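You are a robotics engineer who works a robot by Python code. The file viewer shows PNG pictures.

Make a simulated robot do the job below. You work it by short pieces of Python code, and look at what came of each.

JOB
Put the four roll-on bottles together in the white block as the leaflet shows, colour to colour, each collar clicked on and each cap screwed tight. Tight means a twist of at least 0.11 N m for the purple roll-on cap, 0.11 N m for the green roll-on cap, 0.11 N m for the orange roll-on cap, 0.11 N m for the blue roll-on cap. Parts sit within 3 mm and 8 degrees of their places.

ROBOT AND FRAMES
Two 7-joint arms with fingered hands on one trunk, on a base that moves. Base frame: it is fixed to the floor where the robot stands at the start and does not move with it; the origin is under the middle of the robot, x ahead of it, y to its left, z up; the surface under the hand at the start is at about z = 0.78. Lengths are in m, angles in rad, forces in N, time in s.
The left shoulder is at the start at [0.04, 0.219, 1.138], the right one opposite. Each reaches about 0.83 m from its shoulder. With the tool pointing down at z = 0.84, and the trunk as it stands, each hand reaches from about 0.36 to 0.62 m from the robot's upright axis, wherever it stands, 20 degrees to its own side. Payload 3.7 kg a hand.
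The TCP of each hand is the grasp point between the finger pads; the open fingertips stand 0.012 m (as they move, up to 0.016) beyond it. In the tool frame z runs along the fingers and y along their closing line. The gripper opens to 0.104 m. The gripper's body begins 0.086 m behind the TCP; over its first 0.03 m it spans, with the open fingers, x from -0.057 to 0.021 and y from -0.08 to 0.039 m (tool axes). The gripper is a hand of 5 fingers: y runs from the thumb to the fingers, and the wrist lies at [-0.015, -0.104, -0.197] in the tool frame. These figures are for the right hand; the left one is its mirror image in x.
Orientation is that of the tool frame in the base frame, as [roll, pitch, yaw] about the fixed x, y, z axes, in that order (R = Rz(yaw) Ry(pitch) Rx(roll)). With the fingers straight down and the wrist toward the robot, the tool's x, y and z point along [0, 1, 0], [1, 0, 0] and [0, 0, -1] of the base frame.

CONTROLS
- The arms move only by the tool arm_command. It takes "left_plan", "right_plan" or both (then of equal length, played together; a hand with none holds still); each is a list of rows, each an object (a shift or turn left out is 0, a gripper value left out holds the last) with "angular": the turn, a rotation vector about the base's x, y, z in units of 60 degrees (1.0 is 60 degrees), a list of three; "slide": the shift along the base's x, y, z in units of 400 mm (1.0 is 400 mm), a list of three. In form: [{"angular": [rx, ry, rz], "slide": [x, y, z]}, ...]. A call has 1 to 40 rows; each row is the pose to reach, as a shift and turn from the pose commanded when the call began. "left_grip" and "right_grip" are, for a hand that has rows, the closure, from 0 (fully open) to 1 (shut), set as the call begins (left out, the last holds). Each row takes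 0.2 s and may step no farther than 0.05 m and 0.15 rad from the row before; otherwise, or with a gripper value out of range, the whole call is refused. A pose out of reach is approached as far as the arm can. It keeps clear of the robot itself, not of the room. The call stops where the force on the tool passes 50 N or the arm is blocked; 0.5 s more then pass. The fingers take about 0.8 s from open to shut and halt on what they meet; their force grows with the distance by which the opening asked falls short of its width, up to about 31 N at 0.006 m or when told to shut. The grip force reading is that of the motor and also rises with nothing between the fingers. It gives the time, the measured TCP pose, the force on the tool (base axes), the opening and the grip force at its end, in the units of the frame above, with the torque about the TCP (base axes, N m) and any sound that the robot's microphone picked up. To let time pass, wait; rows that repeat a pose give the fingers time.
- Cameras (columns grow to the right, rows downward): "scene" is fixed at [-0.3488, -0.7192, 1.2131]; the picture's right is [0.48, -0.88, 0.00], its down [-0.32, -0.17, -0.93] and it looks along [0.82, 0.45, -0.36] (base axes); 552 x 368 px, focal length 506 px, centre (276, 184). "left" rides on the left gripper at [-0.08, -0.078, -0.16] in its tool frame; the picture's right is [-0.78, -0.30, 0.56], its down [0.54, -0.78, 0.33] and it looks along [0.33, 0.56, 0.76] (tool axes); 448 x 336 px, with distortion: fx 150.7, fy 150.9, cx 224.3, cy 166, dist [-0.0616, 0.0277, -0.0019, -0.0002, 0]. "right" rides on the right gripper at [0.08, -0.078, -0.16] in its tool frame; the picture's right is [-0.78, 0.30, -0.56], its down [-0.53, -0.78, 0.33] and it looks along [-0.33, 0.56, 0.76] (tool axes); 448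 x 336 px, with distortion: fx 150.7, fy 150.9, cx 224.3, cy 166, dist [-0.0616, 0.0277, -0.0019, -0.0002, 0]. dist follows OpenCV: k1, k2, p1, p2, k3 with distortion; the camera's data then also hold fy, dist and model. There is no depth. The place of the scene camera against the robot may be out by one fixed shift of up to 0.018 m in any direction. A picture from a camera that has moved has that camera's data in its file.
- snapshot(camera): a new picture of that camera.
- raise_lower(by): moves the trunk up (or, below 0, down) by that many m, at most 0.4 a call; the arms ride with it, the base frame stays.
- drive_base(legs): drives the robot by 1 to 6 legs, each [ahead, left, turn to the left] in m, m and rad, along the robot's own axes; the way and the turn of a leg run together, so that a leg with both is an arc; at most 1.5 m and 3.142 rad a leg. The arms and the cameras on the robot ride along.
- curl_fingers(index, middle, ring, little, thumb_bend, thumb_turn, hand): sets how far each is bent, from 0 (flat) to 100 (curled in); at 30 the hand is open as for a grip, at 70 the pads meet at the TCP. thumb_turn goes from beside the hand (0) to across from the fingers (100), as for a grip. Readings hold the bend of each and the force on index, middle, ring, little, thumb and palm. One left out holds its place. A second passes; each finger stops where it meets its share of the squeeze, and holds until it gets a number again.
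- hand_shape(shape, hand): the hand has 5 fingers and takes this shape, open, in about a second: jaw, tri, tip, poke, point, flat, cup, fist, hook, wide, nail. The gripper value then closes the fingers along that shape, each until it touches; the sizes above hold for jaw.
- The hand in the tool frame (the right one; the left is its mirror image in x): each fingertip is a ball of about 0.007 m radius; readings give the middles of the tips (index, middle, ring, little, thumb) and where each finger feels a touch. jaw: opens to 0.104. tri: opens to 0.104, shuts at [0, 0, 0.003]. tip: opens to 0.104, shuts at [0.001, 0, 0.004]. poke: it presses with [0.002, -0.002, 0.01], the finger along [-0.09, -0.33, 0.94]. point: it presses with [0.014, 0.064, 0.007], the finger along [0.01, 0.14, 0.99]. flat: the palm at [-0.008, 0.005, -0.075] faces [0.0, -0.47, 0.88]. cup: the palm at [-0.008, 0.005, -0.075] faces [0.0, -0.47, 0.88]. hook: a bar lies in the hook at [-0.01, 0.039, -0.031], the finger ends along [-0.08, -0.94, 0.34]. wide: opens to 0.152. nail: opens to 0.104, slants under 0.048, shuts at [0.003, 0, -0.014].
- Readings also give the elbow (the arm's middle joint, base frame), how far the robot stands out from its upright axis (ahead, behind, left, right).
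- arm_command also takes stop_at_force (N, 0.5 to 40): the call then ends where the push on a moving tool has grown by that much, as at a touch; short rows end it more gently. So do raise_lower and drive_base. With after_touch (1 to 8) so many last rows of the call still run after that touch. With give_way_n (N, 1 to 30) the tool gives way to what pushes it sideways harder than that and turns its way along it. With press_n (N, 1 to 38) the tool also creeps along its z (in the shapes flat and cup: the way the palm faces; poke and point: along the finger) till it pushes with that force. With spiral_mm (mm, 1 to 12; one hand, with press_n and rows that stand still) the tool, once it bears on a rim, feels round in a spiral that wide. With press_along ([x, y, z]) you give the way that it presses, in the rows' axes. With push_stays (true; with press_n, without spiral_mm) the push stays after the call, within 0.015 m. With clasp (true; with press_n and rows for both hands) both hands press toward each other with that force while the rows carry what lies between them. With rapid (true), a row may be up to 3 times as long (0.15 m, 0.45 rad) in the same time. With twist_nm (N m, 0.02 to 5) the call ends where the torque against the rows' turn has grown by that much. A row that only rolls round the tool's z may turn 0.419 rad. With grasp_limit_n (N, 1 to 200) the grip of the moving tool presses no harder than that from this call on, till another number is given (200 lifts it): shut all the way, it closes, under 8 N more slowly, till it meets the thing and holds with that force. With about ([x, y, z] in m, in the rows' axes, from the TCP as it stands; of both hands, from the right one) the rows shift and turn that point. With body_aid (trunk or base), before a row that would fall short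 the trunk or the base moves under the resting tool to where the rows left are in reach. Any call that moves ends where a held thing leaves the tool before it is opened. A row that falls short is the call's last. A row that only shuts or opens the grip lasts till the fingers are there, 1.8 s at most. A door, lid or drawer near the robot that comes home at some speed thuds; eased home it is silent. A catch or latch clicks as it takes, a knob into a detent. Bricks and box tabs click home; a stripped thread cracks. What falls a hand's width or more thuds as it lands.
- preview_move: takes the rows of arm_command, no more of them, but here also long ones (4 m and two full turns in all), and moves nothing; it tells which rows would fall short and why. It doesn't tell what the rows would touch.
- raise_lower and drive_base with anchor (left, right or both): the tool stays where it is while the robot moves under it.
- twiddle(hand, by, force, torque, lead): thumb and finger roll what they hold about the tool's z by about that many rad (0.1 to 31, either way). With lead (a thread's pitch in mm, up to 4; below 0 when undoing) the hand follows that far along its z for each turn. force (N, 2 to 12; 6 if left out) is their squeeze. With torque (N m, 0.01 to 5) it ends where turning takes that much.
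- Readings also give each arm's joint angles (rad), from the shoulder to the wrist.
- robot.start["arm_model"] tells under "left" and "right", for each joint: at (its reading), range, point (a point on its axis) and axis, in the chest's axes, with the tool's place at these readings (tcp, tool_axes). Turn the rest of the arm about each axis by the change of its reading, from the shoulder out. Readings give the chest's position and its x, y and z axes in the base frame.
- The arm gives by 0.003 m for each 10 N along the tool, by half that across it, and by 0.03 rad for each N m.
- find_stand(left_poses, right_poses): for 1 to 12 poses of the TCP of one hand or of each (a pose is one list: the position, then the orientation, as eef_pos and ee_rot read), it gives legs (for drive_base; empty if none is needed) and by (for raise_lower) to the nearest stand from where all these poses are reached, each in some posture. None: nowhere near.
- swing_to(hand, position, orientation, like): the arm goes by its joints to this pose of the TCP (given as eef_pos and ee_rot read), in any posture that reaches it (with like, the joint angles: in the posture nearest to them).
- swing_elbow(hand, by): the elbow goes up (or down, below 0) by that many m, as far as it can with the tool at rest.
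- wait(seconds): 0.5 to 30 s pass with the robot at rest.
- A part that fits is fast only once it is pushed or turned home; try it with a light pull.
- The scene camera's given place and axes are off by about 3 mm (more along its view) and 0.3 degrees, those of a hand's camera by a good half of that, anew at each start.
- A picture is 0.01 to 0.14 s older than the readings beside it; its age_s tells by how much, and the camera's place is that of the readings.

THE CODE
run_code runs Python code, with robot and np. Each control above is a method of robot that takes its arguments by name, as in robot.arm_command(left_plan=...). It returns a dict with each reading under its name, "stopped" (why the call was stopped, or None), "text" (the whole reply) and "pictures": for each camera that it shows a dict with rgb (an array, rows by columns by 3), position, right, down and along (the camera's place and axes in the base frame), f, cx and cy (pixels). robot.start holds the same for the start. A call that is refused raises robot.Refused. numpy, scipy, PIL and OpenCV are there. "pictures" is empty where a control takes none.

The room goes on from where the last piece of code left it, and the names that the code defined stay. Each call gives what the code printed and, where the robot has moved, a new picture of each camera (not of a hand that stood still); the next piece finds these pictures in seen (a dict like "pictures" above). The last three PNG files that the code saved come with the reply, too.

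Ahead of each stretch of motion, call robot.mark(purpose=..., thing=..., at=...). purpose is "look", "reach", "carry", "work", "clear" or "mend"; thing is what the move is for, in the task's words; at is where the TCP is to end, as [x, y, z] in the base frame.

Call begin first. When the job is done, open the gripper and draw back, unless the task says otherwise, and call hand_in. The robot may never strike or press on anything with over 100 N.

Request:
begin()

```text
The code runs in /workdir/runs/start0.
time_s: 0.0
left_eef_pos: [0.4894, 0.3429, 1.0265]
left_ee_rot: [-3.14, 0.003, 1.574]
left_force: [0.1, -0.1, -0.4]
left_torque: [0.01, 0.02, -0.01]
left_width: 0.1036
left_gripper_force: 0.0
left_shape: jaw
left_bend: [30.0, 30.0, 30.0, 30.0, 30.0, 97.0]
left_finger forces: [0.0, 0.0, 0.0, 0.0, 0.1, 0.1]
left_fingertips: [[-0.0056, 0.0583, 0.0027], [0.0113, 0.0593, 0.0044], [0.0281, 0.0593, 0.0001], [0.0436, 0.0565, -0.0188], [0.0003, -0.0592, 0.0017]]
left_joint angles: [1.286, 1.23, -0.927, 1.934, 1.223, -1.436, 0.634]
left_elbow: [0.1605, 0.5126, 1.1143]
right_eef_pos: [0.4559, -0.0965, 1.057]
right_ee_rot: [-3.14, 0.0, 1.571]
right_force: [0.0, 0.2, -0.2]
right_torque: [0.02, 0.03, -0.01]
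right_width: 0.1036
right_gripper_force: 0.0
right_shape: jaw
right_bend: [30.0, 30.0, 30.0, 30.0, 30.0, 97.0]
right_finger forces: [0.1, 0.0, 0.0, 0.0, 0.0, 0.0]
right_fingertips: [[0.0066, 0.0577, 0.0025], [-0.0103, 0.0591, 0.0047], [-0.028, 0.0587, 0.0], [-0.043, 0.0567, -0.0184], [0.0002, -0.059, 0.002]]
right_joint angles: [1.88, 0.658, -1.503, 2.059, -1.871, 1.571, -1.749]
right_elbow: [0.2905, -0.3958, 1.2193]
trunk travel left (down, up): [-0.375, 0.096]
robot x, y, heading: [-0.0031, -0.0017, 0.006]
stands out: [0.565, 0.359, 0.587, 0.459]
chest position: [0.0011, 0.0007, 1.138]
chest axes: [[1.0, 0.0, -0.0018], [0.0, 1.0, -0.001], [0.0018, 0.001, 1.0]]
at 0 s; pictures: scene, right, left
```

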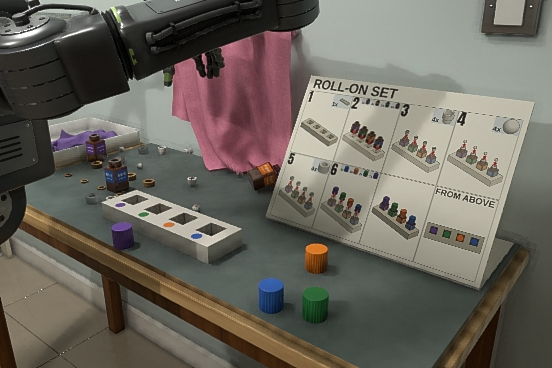

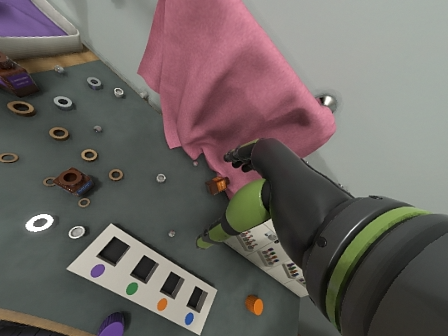

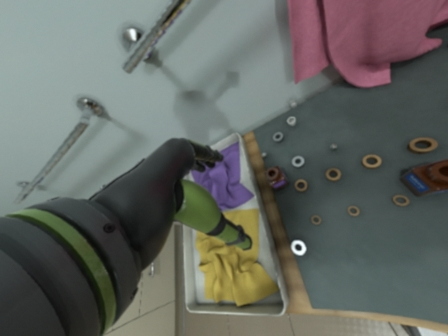

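```python
from PIL import Image
import cv2, os, json
print(robot.start.keys())
P=robot.start['pictures']
for k,v in P.items():
    print(k,{a:(b if a!='rgb' else b.shape) for a,b in v.items()})
def crop(img,box,s,name):
    im=Image.fromarray(img).crop(box)
    im=im.resize((int(im.width*s),int(im.height*s)),Image.BICUBIC); im.save(name); return name
crop(P['scene']['rgb'],(260,60,552,300),4,'leaf.png')
crop(P['scene']['rgb'],(0,100,290,290),4,'scn.png')
crop(P['right']['rgb'],(0,0,320,336),4,'r.png')
print(os.getcwd())
print(robot.start['arm_model'])
```

```text
dict_keys(['stopped', 'text', 'time_s', 'left_eef_pos', 'left_ee_rot', 'left_force', 'left_torque', 'left_width', 'left_gripper_force', 'left_shape', 'left_bend', 'left_finger forces', 'left_fingertips', 'left_joint angles', 'left_elbow', 'right_eef_pos', 'right_ee_rot', 'right_force', 'right_torque', 'right_width', 'right_gripper_force', 'right_shape', 'right_bend', 'right_finger forces', 'right_fingertips', 'right_joint angles', 'right_elbow', 'trunk travel left (down, up)', 'robot x, y, heading', 'stands out', 'chest position', 'chest axes', 'pictures', 'arm_model'])
scene {'position': array([-0.3488, -0.7192,  1.2131]), 'right': array([ 0.4802, -0.8772,  0.    ]), 'down': array([-0.3192, -0.1747, -0.9315]), 'along': array([ 0.8171,  0.4473, -0.3638]), 'f': 505.5, 'cx': 276.0, 'cy': 184.0, 'age_s': 0.127, 'rgb': (368, 552, 3)}
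right {'position': array([ 0.3799, -0.0164,  1.2184]), 'right': array([ 0.2953, -0.7764,  0.5568]), 'down': array([-0.779 , -0.5331, -0.3301]), 'along': array([ 0.5531, -0.3363, -0.7622]), 'f': 150.7, 'cx': 224.3, 'cy': 166.0, 'fy': 150.9, 'dist': array([-0.0616,  0.0277, -0.0019, -0.0002,  0.    ]), 'model': 'radial', 'age_s': 0.125, 'rgb': (336, 448, 3)}
left {'position': array([0.4119, 0.2622, 1.1868]), 'right': array([-0.2964, -0.7777, -0.5543]), 'down': array([-0.777 ,  0.5338, -0.3335]), 'along': array([ 0.5553,  0.3319, -0.7626]), 'f': 150.7, 'cx': 224.3, 'cy': 166.0, 'fy': 150.9, 'dist': array([-0.0616,  0.0277, -0.0019, -0.0002,  0.    ]), 'model': 'radial', 'age_s': 0.112, 'rgb': (336, 448, 3)}
/workdir/runs/start0
{'left': {'at': [1.28683, 1.23046, -0.92694, 1.93452, 1.22365, -1.43588, 0.63303], 'range': [[-1.15192, 2.96706], [-0.40143, 2.56563], [-2.56563, 2.56563], [0.03491, 2.51327], [-2.86234, 2.86234], [-2.00713, 2.00713], [-3.00197, 3.00197]], 'point': [[0.038, 0.1495, 0.0008], [0.038, 0.218, 0.0009], [0.0685, 0.3077, -0.0079], [0.1575, 0.5117, -0.021], [0.2372, 0.4725, 0.0151], [0.3803, 0.356, 0.0898], [0.4135, 0.356, 0.0459]], 'axis': [[0.0, -1.0, -0.001], [0.2784, -0.001, 0.9605], [-0.3207, -0.9427, 0.092], [0.3208, -0.1995, -0.9259], [-0.7188, 0.5853, -0.3751], [-0.4708, -0.8069, -0.3568], [-0.6035, -0.0004, 0.7973]], 'slides': [False, False, False, False, False, False, False], 'tcp': [0.4852, 0.3411, -0.1073], 'tool_axes': [[-0.0011, 1.0, -0.0003], [1.0, 0.0011, 0.0022], [0.0022, -0.0003, -1.0]]}, 'right': {'at': [1.87972, 0.65747, -1.5036, 2.05896, -1.87047, 1.57115, -1.7483], 'range': [[-1.15192, 2.96706], [-0.40143, 2.56563], [-2.56563, 2.56563], [0.03491, 2.51327], [-2.86234, 2.86234], [-2.00713, 2.00713], [-3.00197, 3.00197]], 'point': [[0.038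, -0.1518, 0.0005], [0.038, -0.2203, 0.0004], [0.1097, -0.2785, 0.0234], [0.2882, -0.3984, 0.082], [0.32, -0.3096, 0.0988], [0.3481, -0.1137, 0.1204], [0.3813, -0.1136, 0.0765]], 'axis': [[0.0, -1.0, -0.001], [0.3056, 0.001, -0.9521], [0.7537, -0.6114, 0.2413], [-0.344, -0.0541, 0.9374], [0.1411, 0.984, 0.1086], [-0.7853, 0.178, -0.5929], [0.6027, 0.0012, -0.7979]], 'slides': [False, False, False, False, False, False, False], 'tcp': [0.4528, -0.0984, -0.0767], 'tool_axes': [[0.0005, 1.0, 0.0019], [1.0, -0.0005, 0.0012], [0.0012, 0.0019, -1.0]]}}
at 0 s; pictures: leaf.png, scn.png, r.png
```

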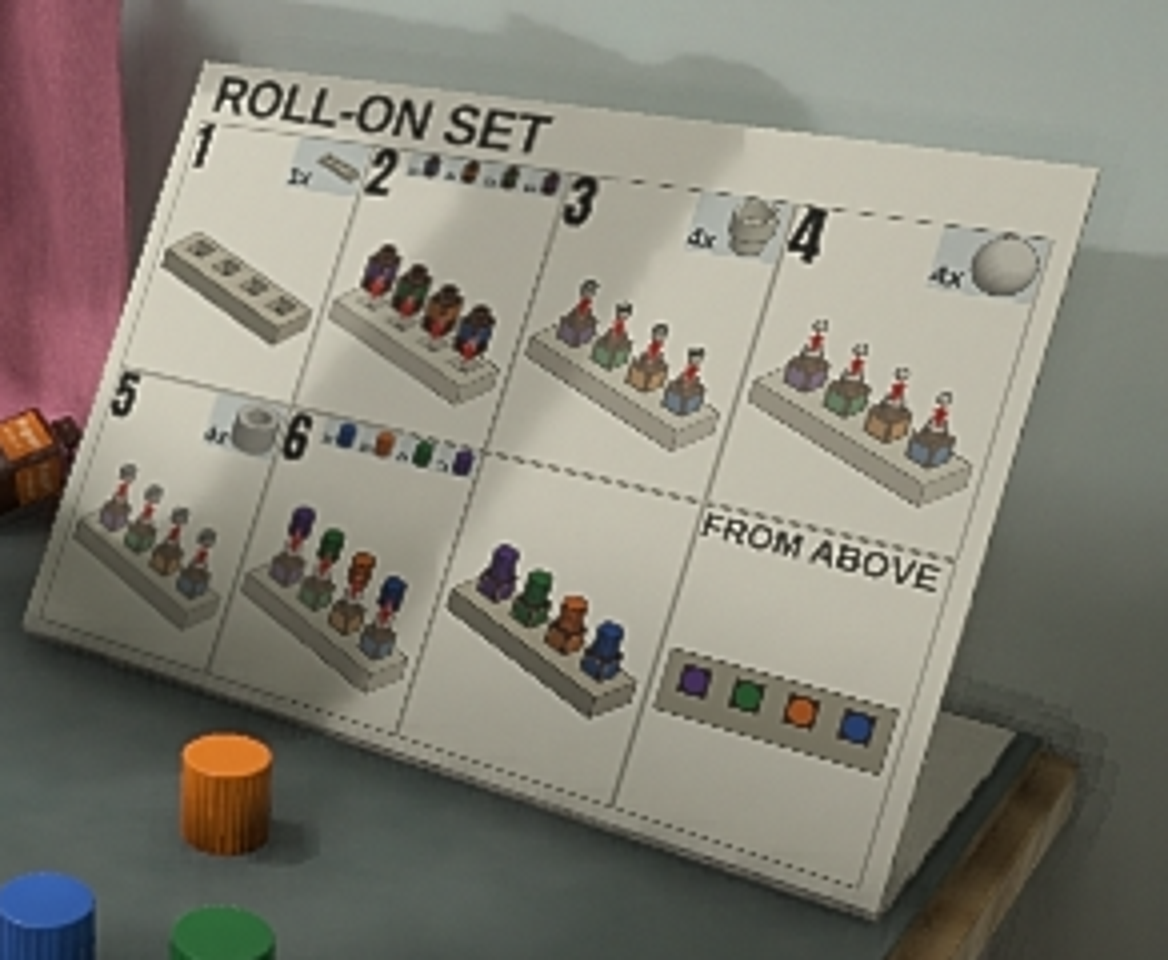

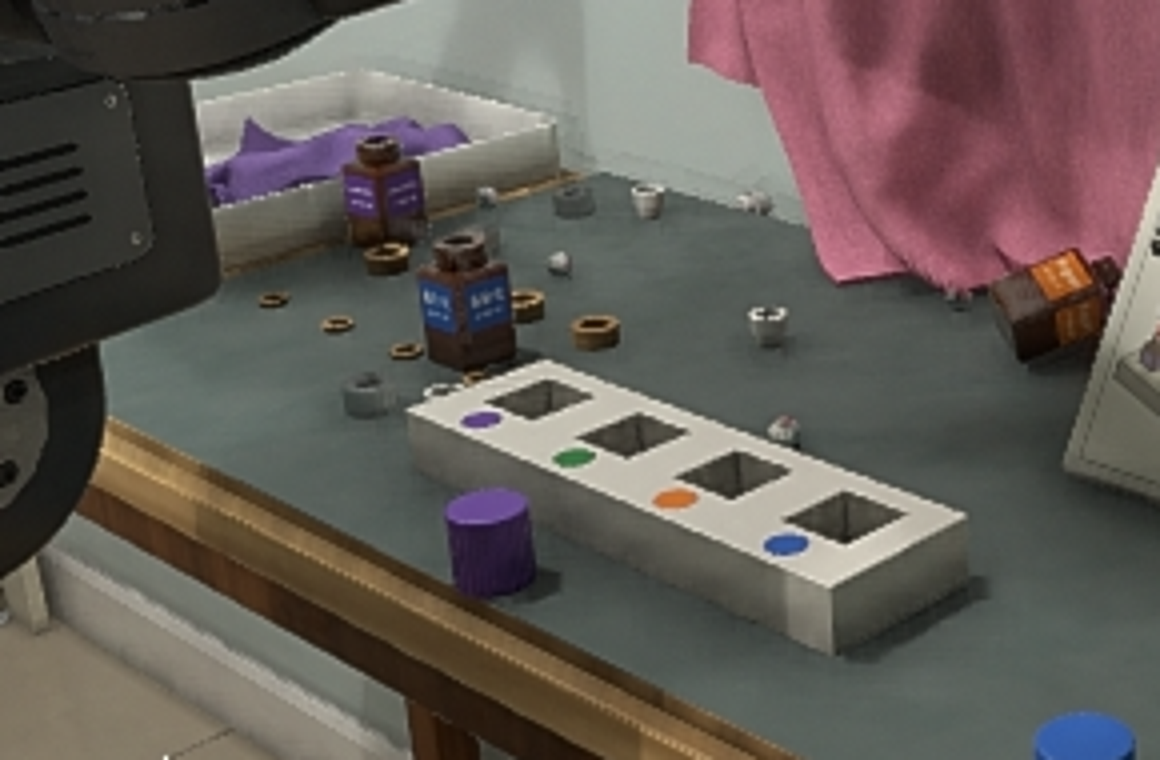

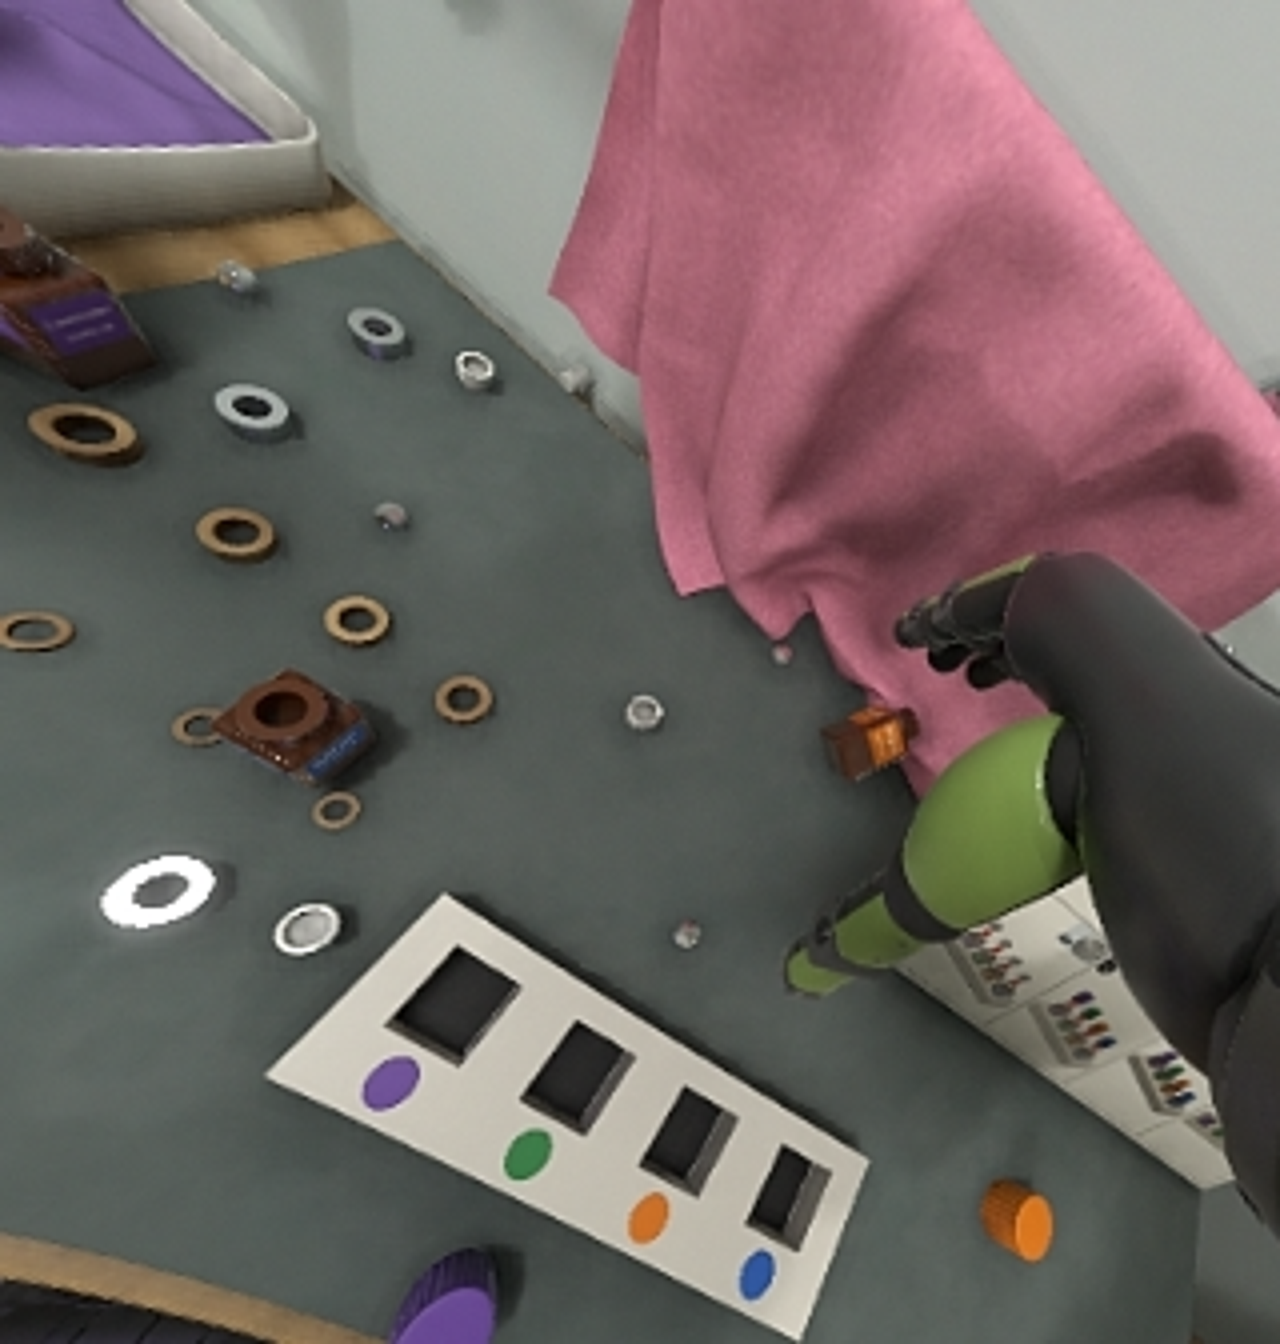

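```python
def snaps(cam,n=6):
    ims=[]
    for i in range(n):
        r=robot.snapshot(camera=cam); p=r['pictures'][cam]; ims.append(p['rgb'].astype(float))
    p=dict(p); p['rgb']=np.clip(np.mean(ims,0),0,255).astype(np.uint8)
    print(cam,np.std(ims,0).mean())
    return p
S0=snaps('scene'); L0=snaps('left'); R0=snaps('right')
src=np.float32([[260+205/4,60+62/4],[260+1100/4,60+168/4],[260+880/4,60+915/4],[260+25/4,60+628/4]])-0.5
dst=np.float32([[0,0],[1500,0],[1500,1000],[0,1000]])
H=cv2.getPerspectiveTransform(src,dst)
Image.fromarray(cv2.warpPerspective(S0['rgb'],H,(1500,1000),flags=cv2.INTER_CUBIC)).save('leaf.png')
crop(L0['rgb'],(150,50,448,336),4,'l.png')
crop(S0['rgb'],(50,120,220,230),8,'scn.png')
```

```text
scene 0.6719924787432356
left 5.874974547341831
right 3.2130408587031116
at 0 s; pictures: leaf.png, l.png, scn.png
```

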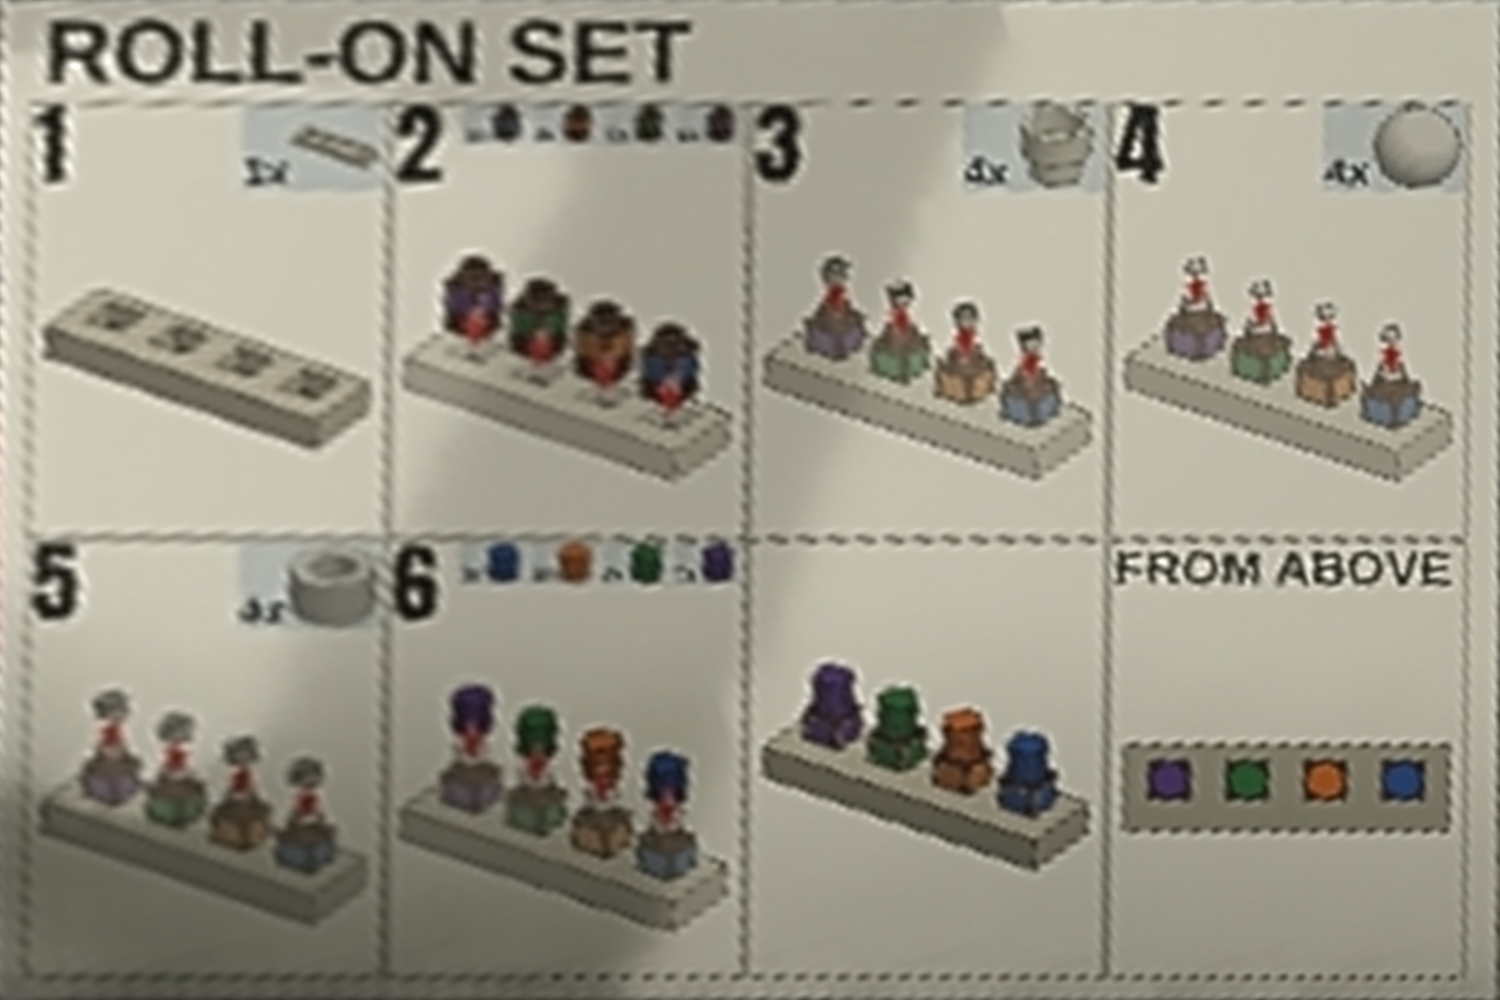

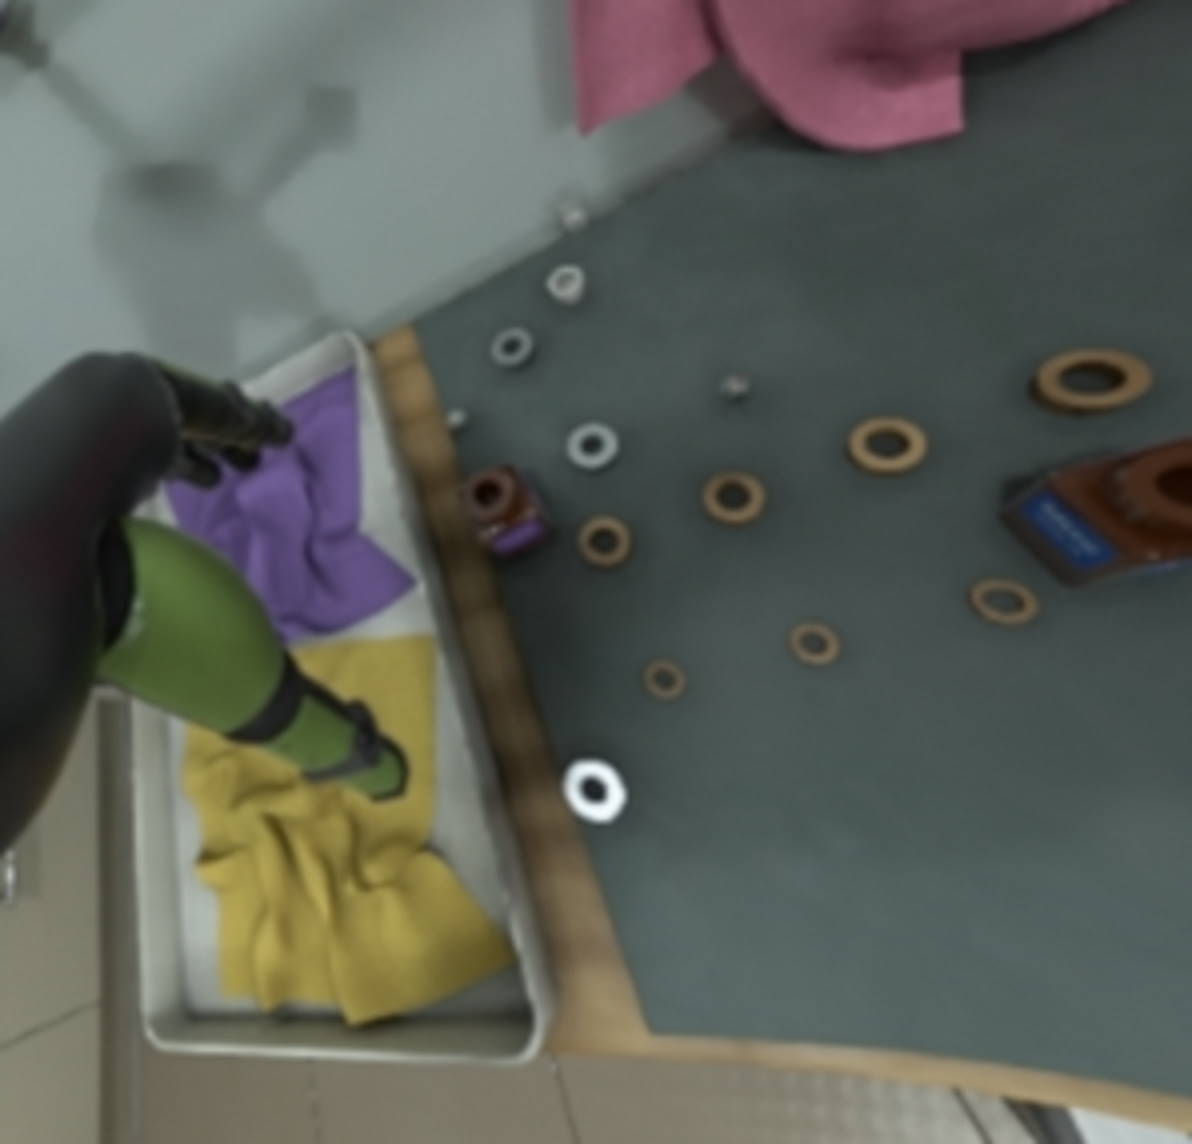

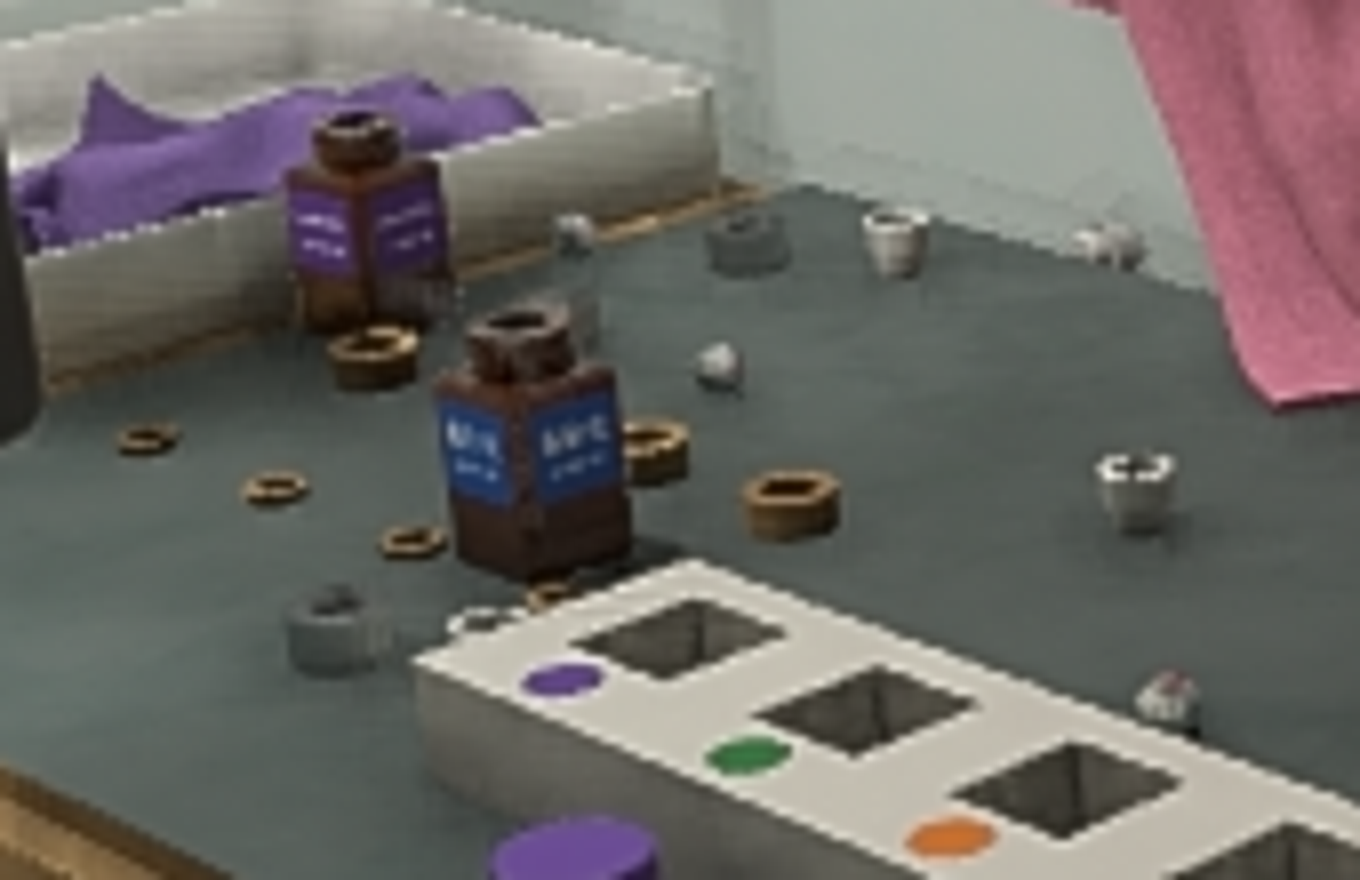

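```python
def cam_K(p):
    return np.array([[p['f'],0,p['cx']],[0,p.get('fy',p['f']),p['cy']],[0,0,1.]]), np.array(p.get('dist',np.zeros(5)),float)
def cam_R(p):
    R=np.array([p['right'],p['down'],p['along']],float)
    U,_,Vt=np.linalg.svd(R); return U@Vt
def ray(p,u,v):
    K,D=cam_K(p)
    x=cv2.undistortPointsIter(np.array([[[u,v]]],float),K,D,None,None,(cv2.TERM_CRITERIA_COUNT|cv2.TERM_CRITERIA_EPS,100,1e-10))[0,0]
    d=cam_R(p).T@np.array([x[0],x[1],1.]); return np.array(p['position'],float),d/np.linalg.norm(d)
def onz(p,u,v,z):
    o,d=ray(p,u,v); return o+d*(z-o[2])/d[2]
def proj(p,X):
    X=np.atleast_2d(np.array(X,float)); K,D=cam_K(p)
    Xc=(X-np.array(p['position']))@cam_R(p).T
    x=Xc[:,0]/Xc[:,2]; y=Xc[:,1]/Xc[:,2]; r2=x*x+y*y
    k1,k2,p1,p2,k3=D
    f=1+k1*r2+k2*r2*r2+k3*r2**3
    xd=x*f+2*p1*x*y+p2*(r2+2*x*x); yd=y*f+p1*(r2+2*y*y)+2*p2*x*y
    uv=np.stack([K[0,0]*xd+K[0,2],K[1,1]*yd+K[1,2]],1)
    uv[Xc[:,2]<=0.01]=-1000
    return uv
def tri(obs):
    A=np.zeros((3,3));b=np.zeros(3);rs=[]
    for p,u,v in obs:
        o,d=ray(p,u,v); M=np.eye(3)-np.outer(d,d); A+=M;b+=M@o; rs.append((o,M))
    X=np.linalg.solve(A,b); return X,[float(np.linalg.norm(M@(X-o))) for o,M in rs]
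from PIL import ImageDraw
def topview(p,xr,yr,z,res=0.001,grid=0.05,name=None):
    xs=np.arange(xr[1],xr[0],-res); ys=np.arange(yr[1],yr[0],-res)
    X,Y=np.meshgrid(xs,ys,indexing='ij')
    uv=proj(p,np.stack([X.ravel(),Y.ravel(),np.full(X.size,z)],1)).reshape(X.shape+(2,)).astype(np.float32)
    im=cv2.remap(p['rgb'],uv[...,0],uv[...,1],cv2.INTER_CUBIC)
    im=Image.fromarray(im); d=ImageDraw.Draw(im,'RGBA')
    if grid:
        for x in np.arange(np.ceil(xr[0]/grid)*grid,xr[1],grid):
            r=(xr[1]-x)/res; d.line([(0,r),(im.width,r)],fill=(255,255,0,70)); d.text((2,r),'%.3f'%x,fill=(255,255,0,255))
        for y in np.arange(np.ceil(yr[0]/grid)*grid,yr[1],grid):
            c=(yr[1]-y)/res; d.line([(c,0),(c,im.height)],fill=(255,255,0,70)); d.text((c+2,2),'%.3f'%y,fill=(255,255,0,255))
    if name: im.save(name)
    return im
topview(S0,(0.2,0.9),(-0.65,0.6),0.78,name='t1.png')
topview(R0,(0.2,0.9),(-0.65,0.6),0.78,name='t2.png')
topview(L0,(0.2,0.9),(-0.65,0.6),0.78,name='t3.png')
```

```text
at 0 s; pictures: t1.png, t2.png, t3.png
```

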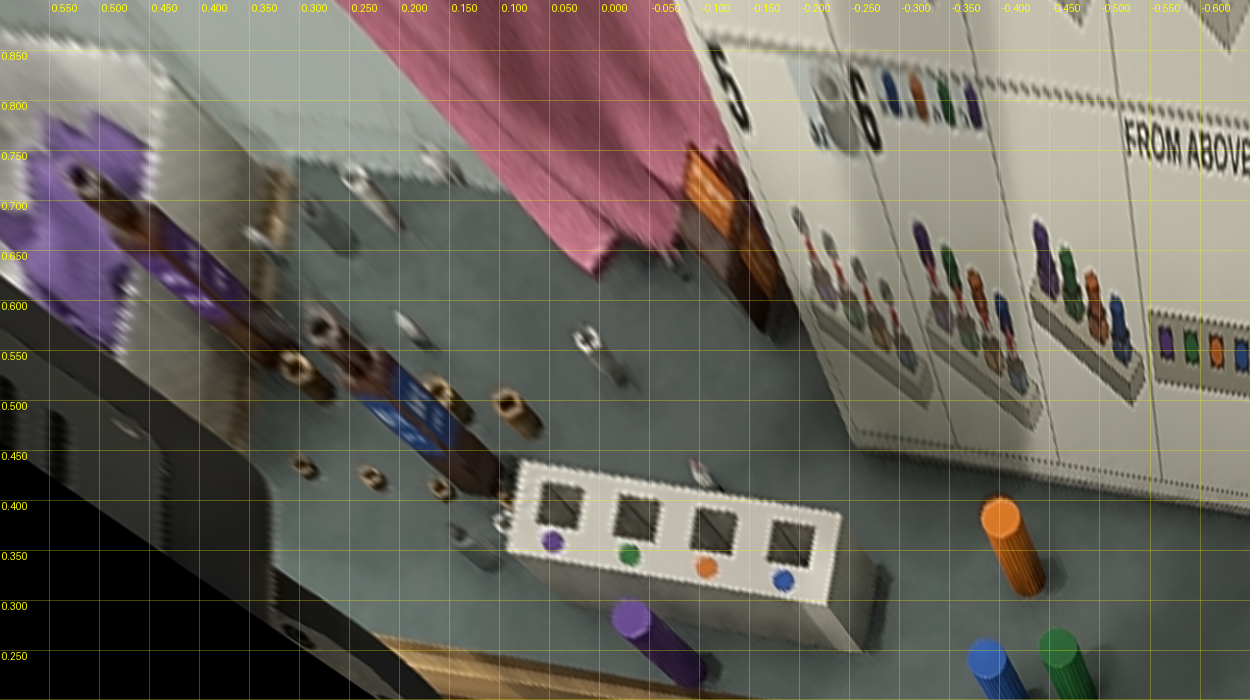

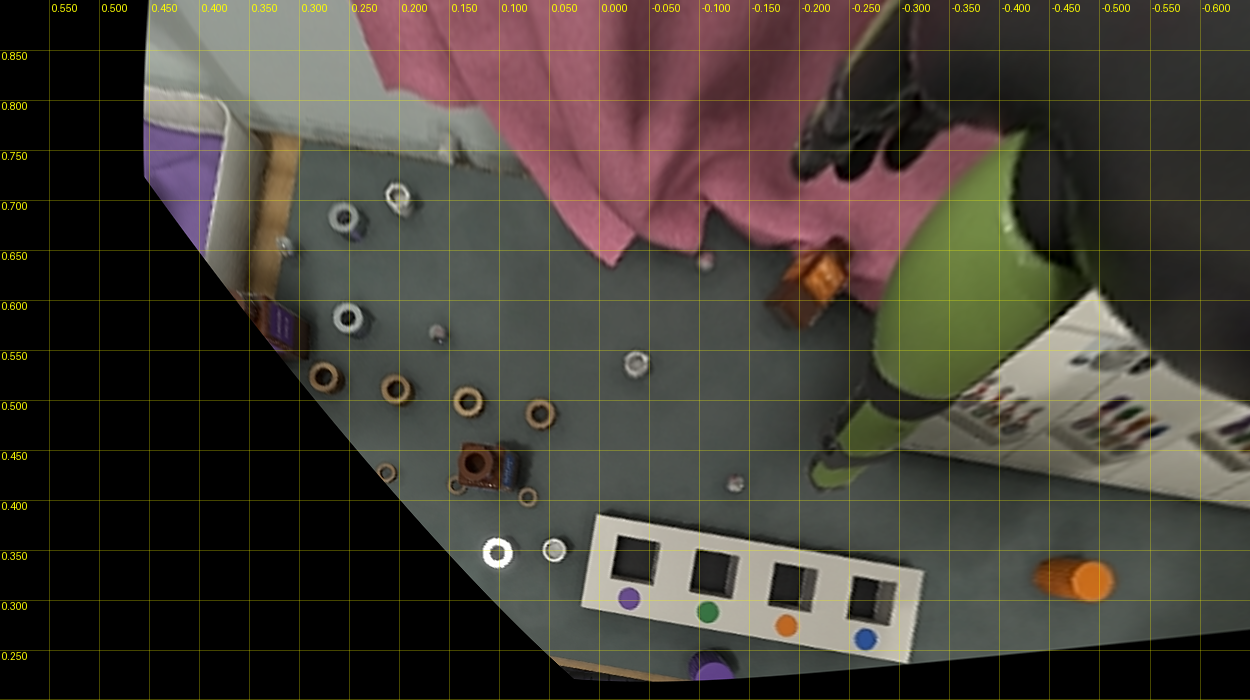

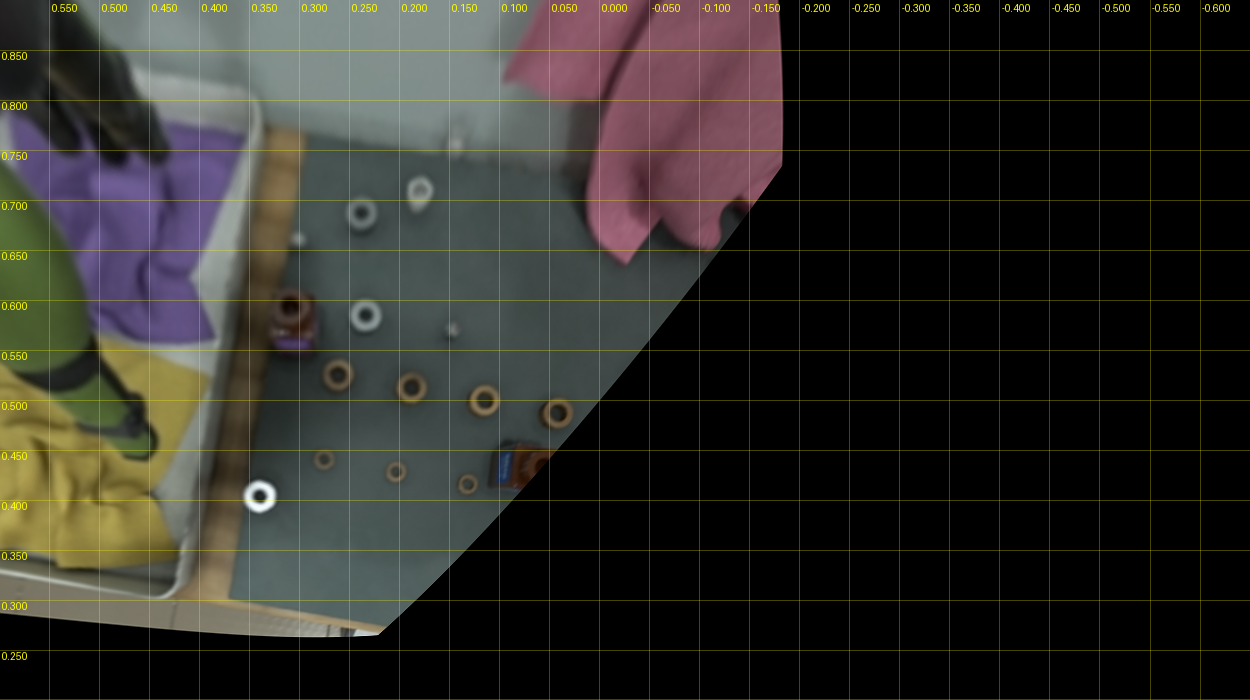

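```python
def c2(px,box,s): return (box[0]+px[0]/s-0.5, box[1]+px[1]/s-0.5)
r_=lambda u,v:(R0,)+c2((u,v),(0,0),4)
l_=lambda u,v:(L0,)+c2((u,v),(150,50),4)
s_=lambda u,v:(S0,)+c2((u,v),(50,120),8)
items={'ballA':[r_(237,277),l_(457,418),s_(574,232)],
'col1':[r_(376,328),l_(512,346),s_(748,225)],
'hou1':[r_(474,369),l_(566,282),s_(896,215)],
'hou2':[r_(575,378),l_(571,214),s_(1110,243)],
'col2':[r_(252,408),l_(592,445)],
'ballB':[r_(391,516),l_(734,386),s_(720,365)],
'ring1':[r_(84,430),l_(605,540),s_(374,343)],
'ring2':[r_(235,532),l_(734,496)],
'ring3':[r_(357,619),l_(888,443),s_(645,436)],
'ring4':[r_(464,698),l_(1093,378),s_(792,487)],
'sring2':[r_(35,630),l_(814,644),s_(276,487)],
'sring3':[r_(200,726),l_(1004,601),s_(413,539)],
}
for k,o in items.items():
    X,e=tri(o[:2]); print(k,X.round(4),np.round(e,4), ' scene px err', (proj(S0,X)[0]-np.array(o[2][1:])).round(2) if len(o)>2 else '')
crop(S0['rgb'],(215,140,305,215),12,'a.png')
crop(R0['rgb'],(185,150,255,220),14,'b.png')
crop(S0['rgb'],(0,150,552,368),2.5,'c.png')
```

```text
ballA [0.6435 0.2991 0.8024] [0.003 0.003]  scene px err [ 5.95 -4.52]
col1 [0.6659 0.2402 0.8075] [0.0026 0.0026]  scene px err [ 5.59 -4.47]
hou1 [0.6822 0.1871 0.8108] [0.003 0.003]  scene px err [ 5.76 -3.2 ]
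hou2 [0.7455 0.1491 0.7922] [0.003 0.003]  scene px err [ 4.58 -4.2 ]
col2 [0.5718 0.2365 0.8063] [0.0021 0.0021]  scene px err 
ballB [0.5602 0.1544 0.8007] [0.0023 0.0023]  scene px err [ 6.62 -4.21]
ring1 [0.5174 0.2615 0.8032] [0.0019 0.0019]  scene px err [ 6.36 -4.1 ]
ring2 [0.505  0.1929 0.8044] [0.0017 0.0017]  scene px err 
ring3 [0.4933 0.1242 0.8054] [0.0013 0.0013]  scene px err [ 6.14 -5.15]
ring4 [0.4814 0.0559 0.8059] [0.0009 0.0009]  scene px err [ 6.32 -5.47]
sring2 [0.4272 0.2067 0.7944] [0.0005 0.0005]  scene px err [ 6.91 -4.55]
sring3 [0.4148 0.1379 0.7973] [0.0011 0.0011]  scene px err [ 6.83 -5.56]
at 0 s; pictures: a.png, b.png, c.png
```

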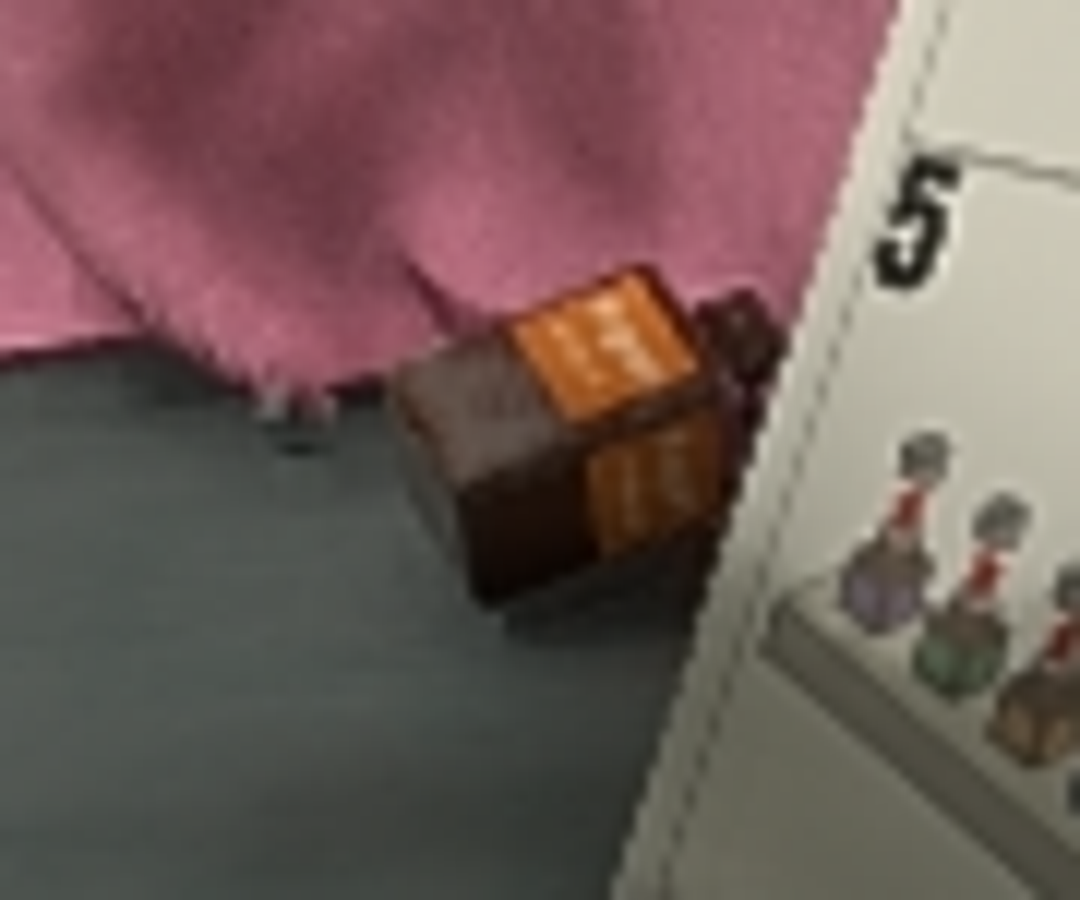

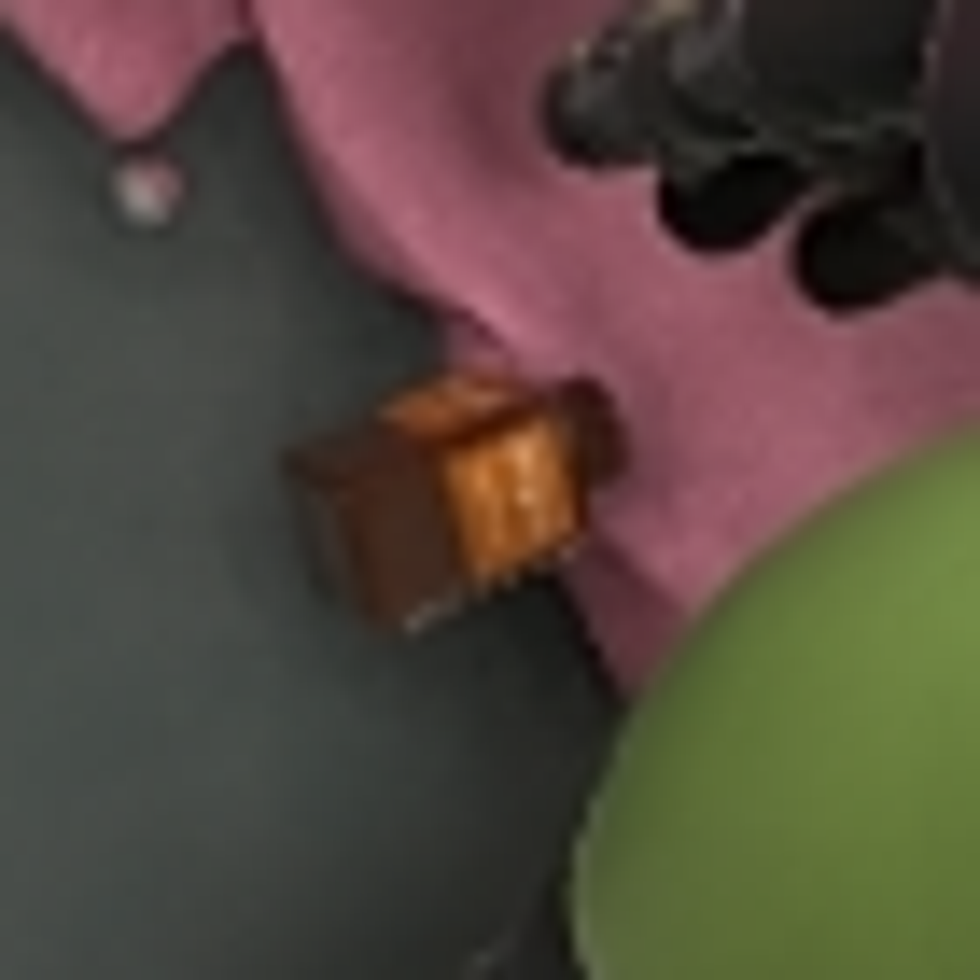

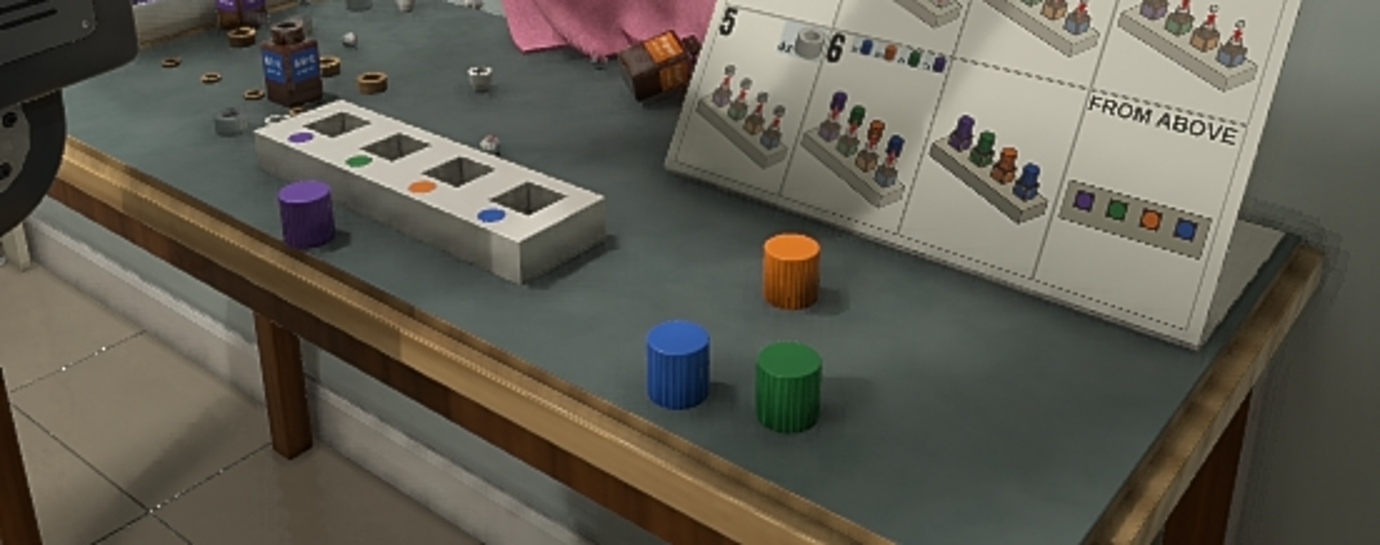

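```python
r=robot.wait(seconds=1.0)
print(r['text'][:600])
S1=snaps('scene',3)
d=np.abs(S1['rgb'].astype(int)-S0['rgb']).max(2)
print((d>25).sum())
crop(S1['rgb'],(0,0,552,368),2.6,'a.png')
crop(R0['rgb'],(180,180,330,336),7,'b.png')
```

```text
time_s: 1.0
left_eef_pos: [0.4894, 0.3427, 1.0267]
left_ee_rot: [-3.14, 0.004, 1.574]
left_force: [0.0, 0.5, 0.0]
left_mean force: [-0.04, 0.18, 0.02]
left_torque: [0.0, -0.01, -0.01]
left_width: 0.1036
left_gripper_force: 0.1
left_shape: jaw
left_bend: [30.0, 30.0, 30.0, 30.0, 30.0, 97.0]
left_finger forces: [0.0, 0.0, 0.0, 0.0, 0.0, 0.0]
left_fingertips: [[-0.0056, 0.0583, 0.0027], [0.0113, 0.0593, 0.0044], [0.0281, 0.0593, 0.0001], [0.0436, 0.0565, -0.0188], [0.0003, -0.0592, 0.0017]]
left_joint angles: [1.288, 1.229, -0.927, 1.934, 1.225, -1.436, 0.634]
left_elbow: [0.1605, 0.5126, 1.1143]
scene 0.5449681297434961
95
at 1 s; pictures: scene, a.png, b.png
```

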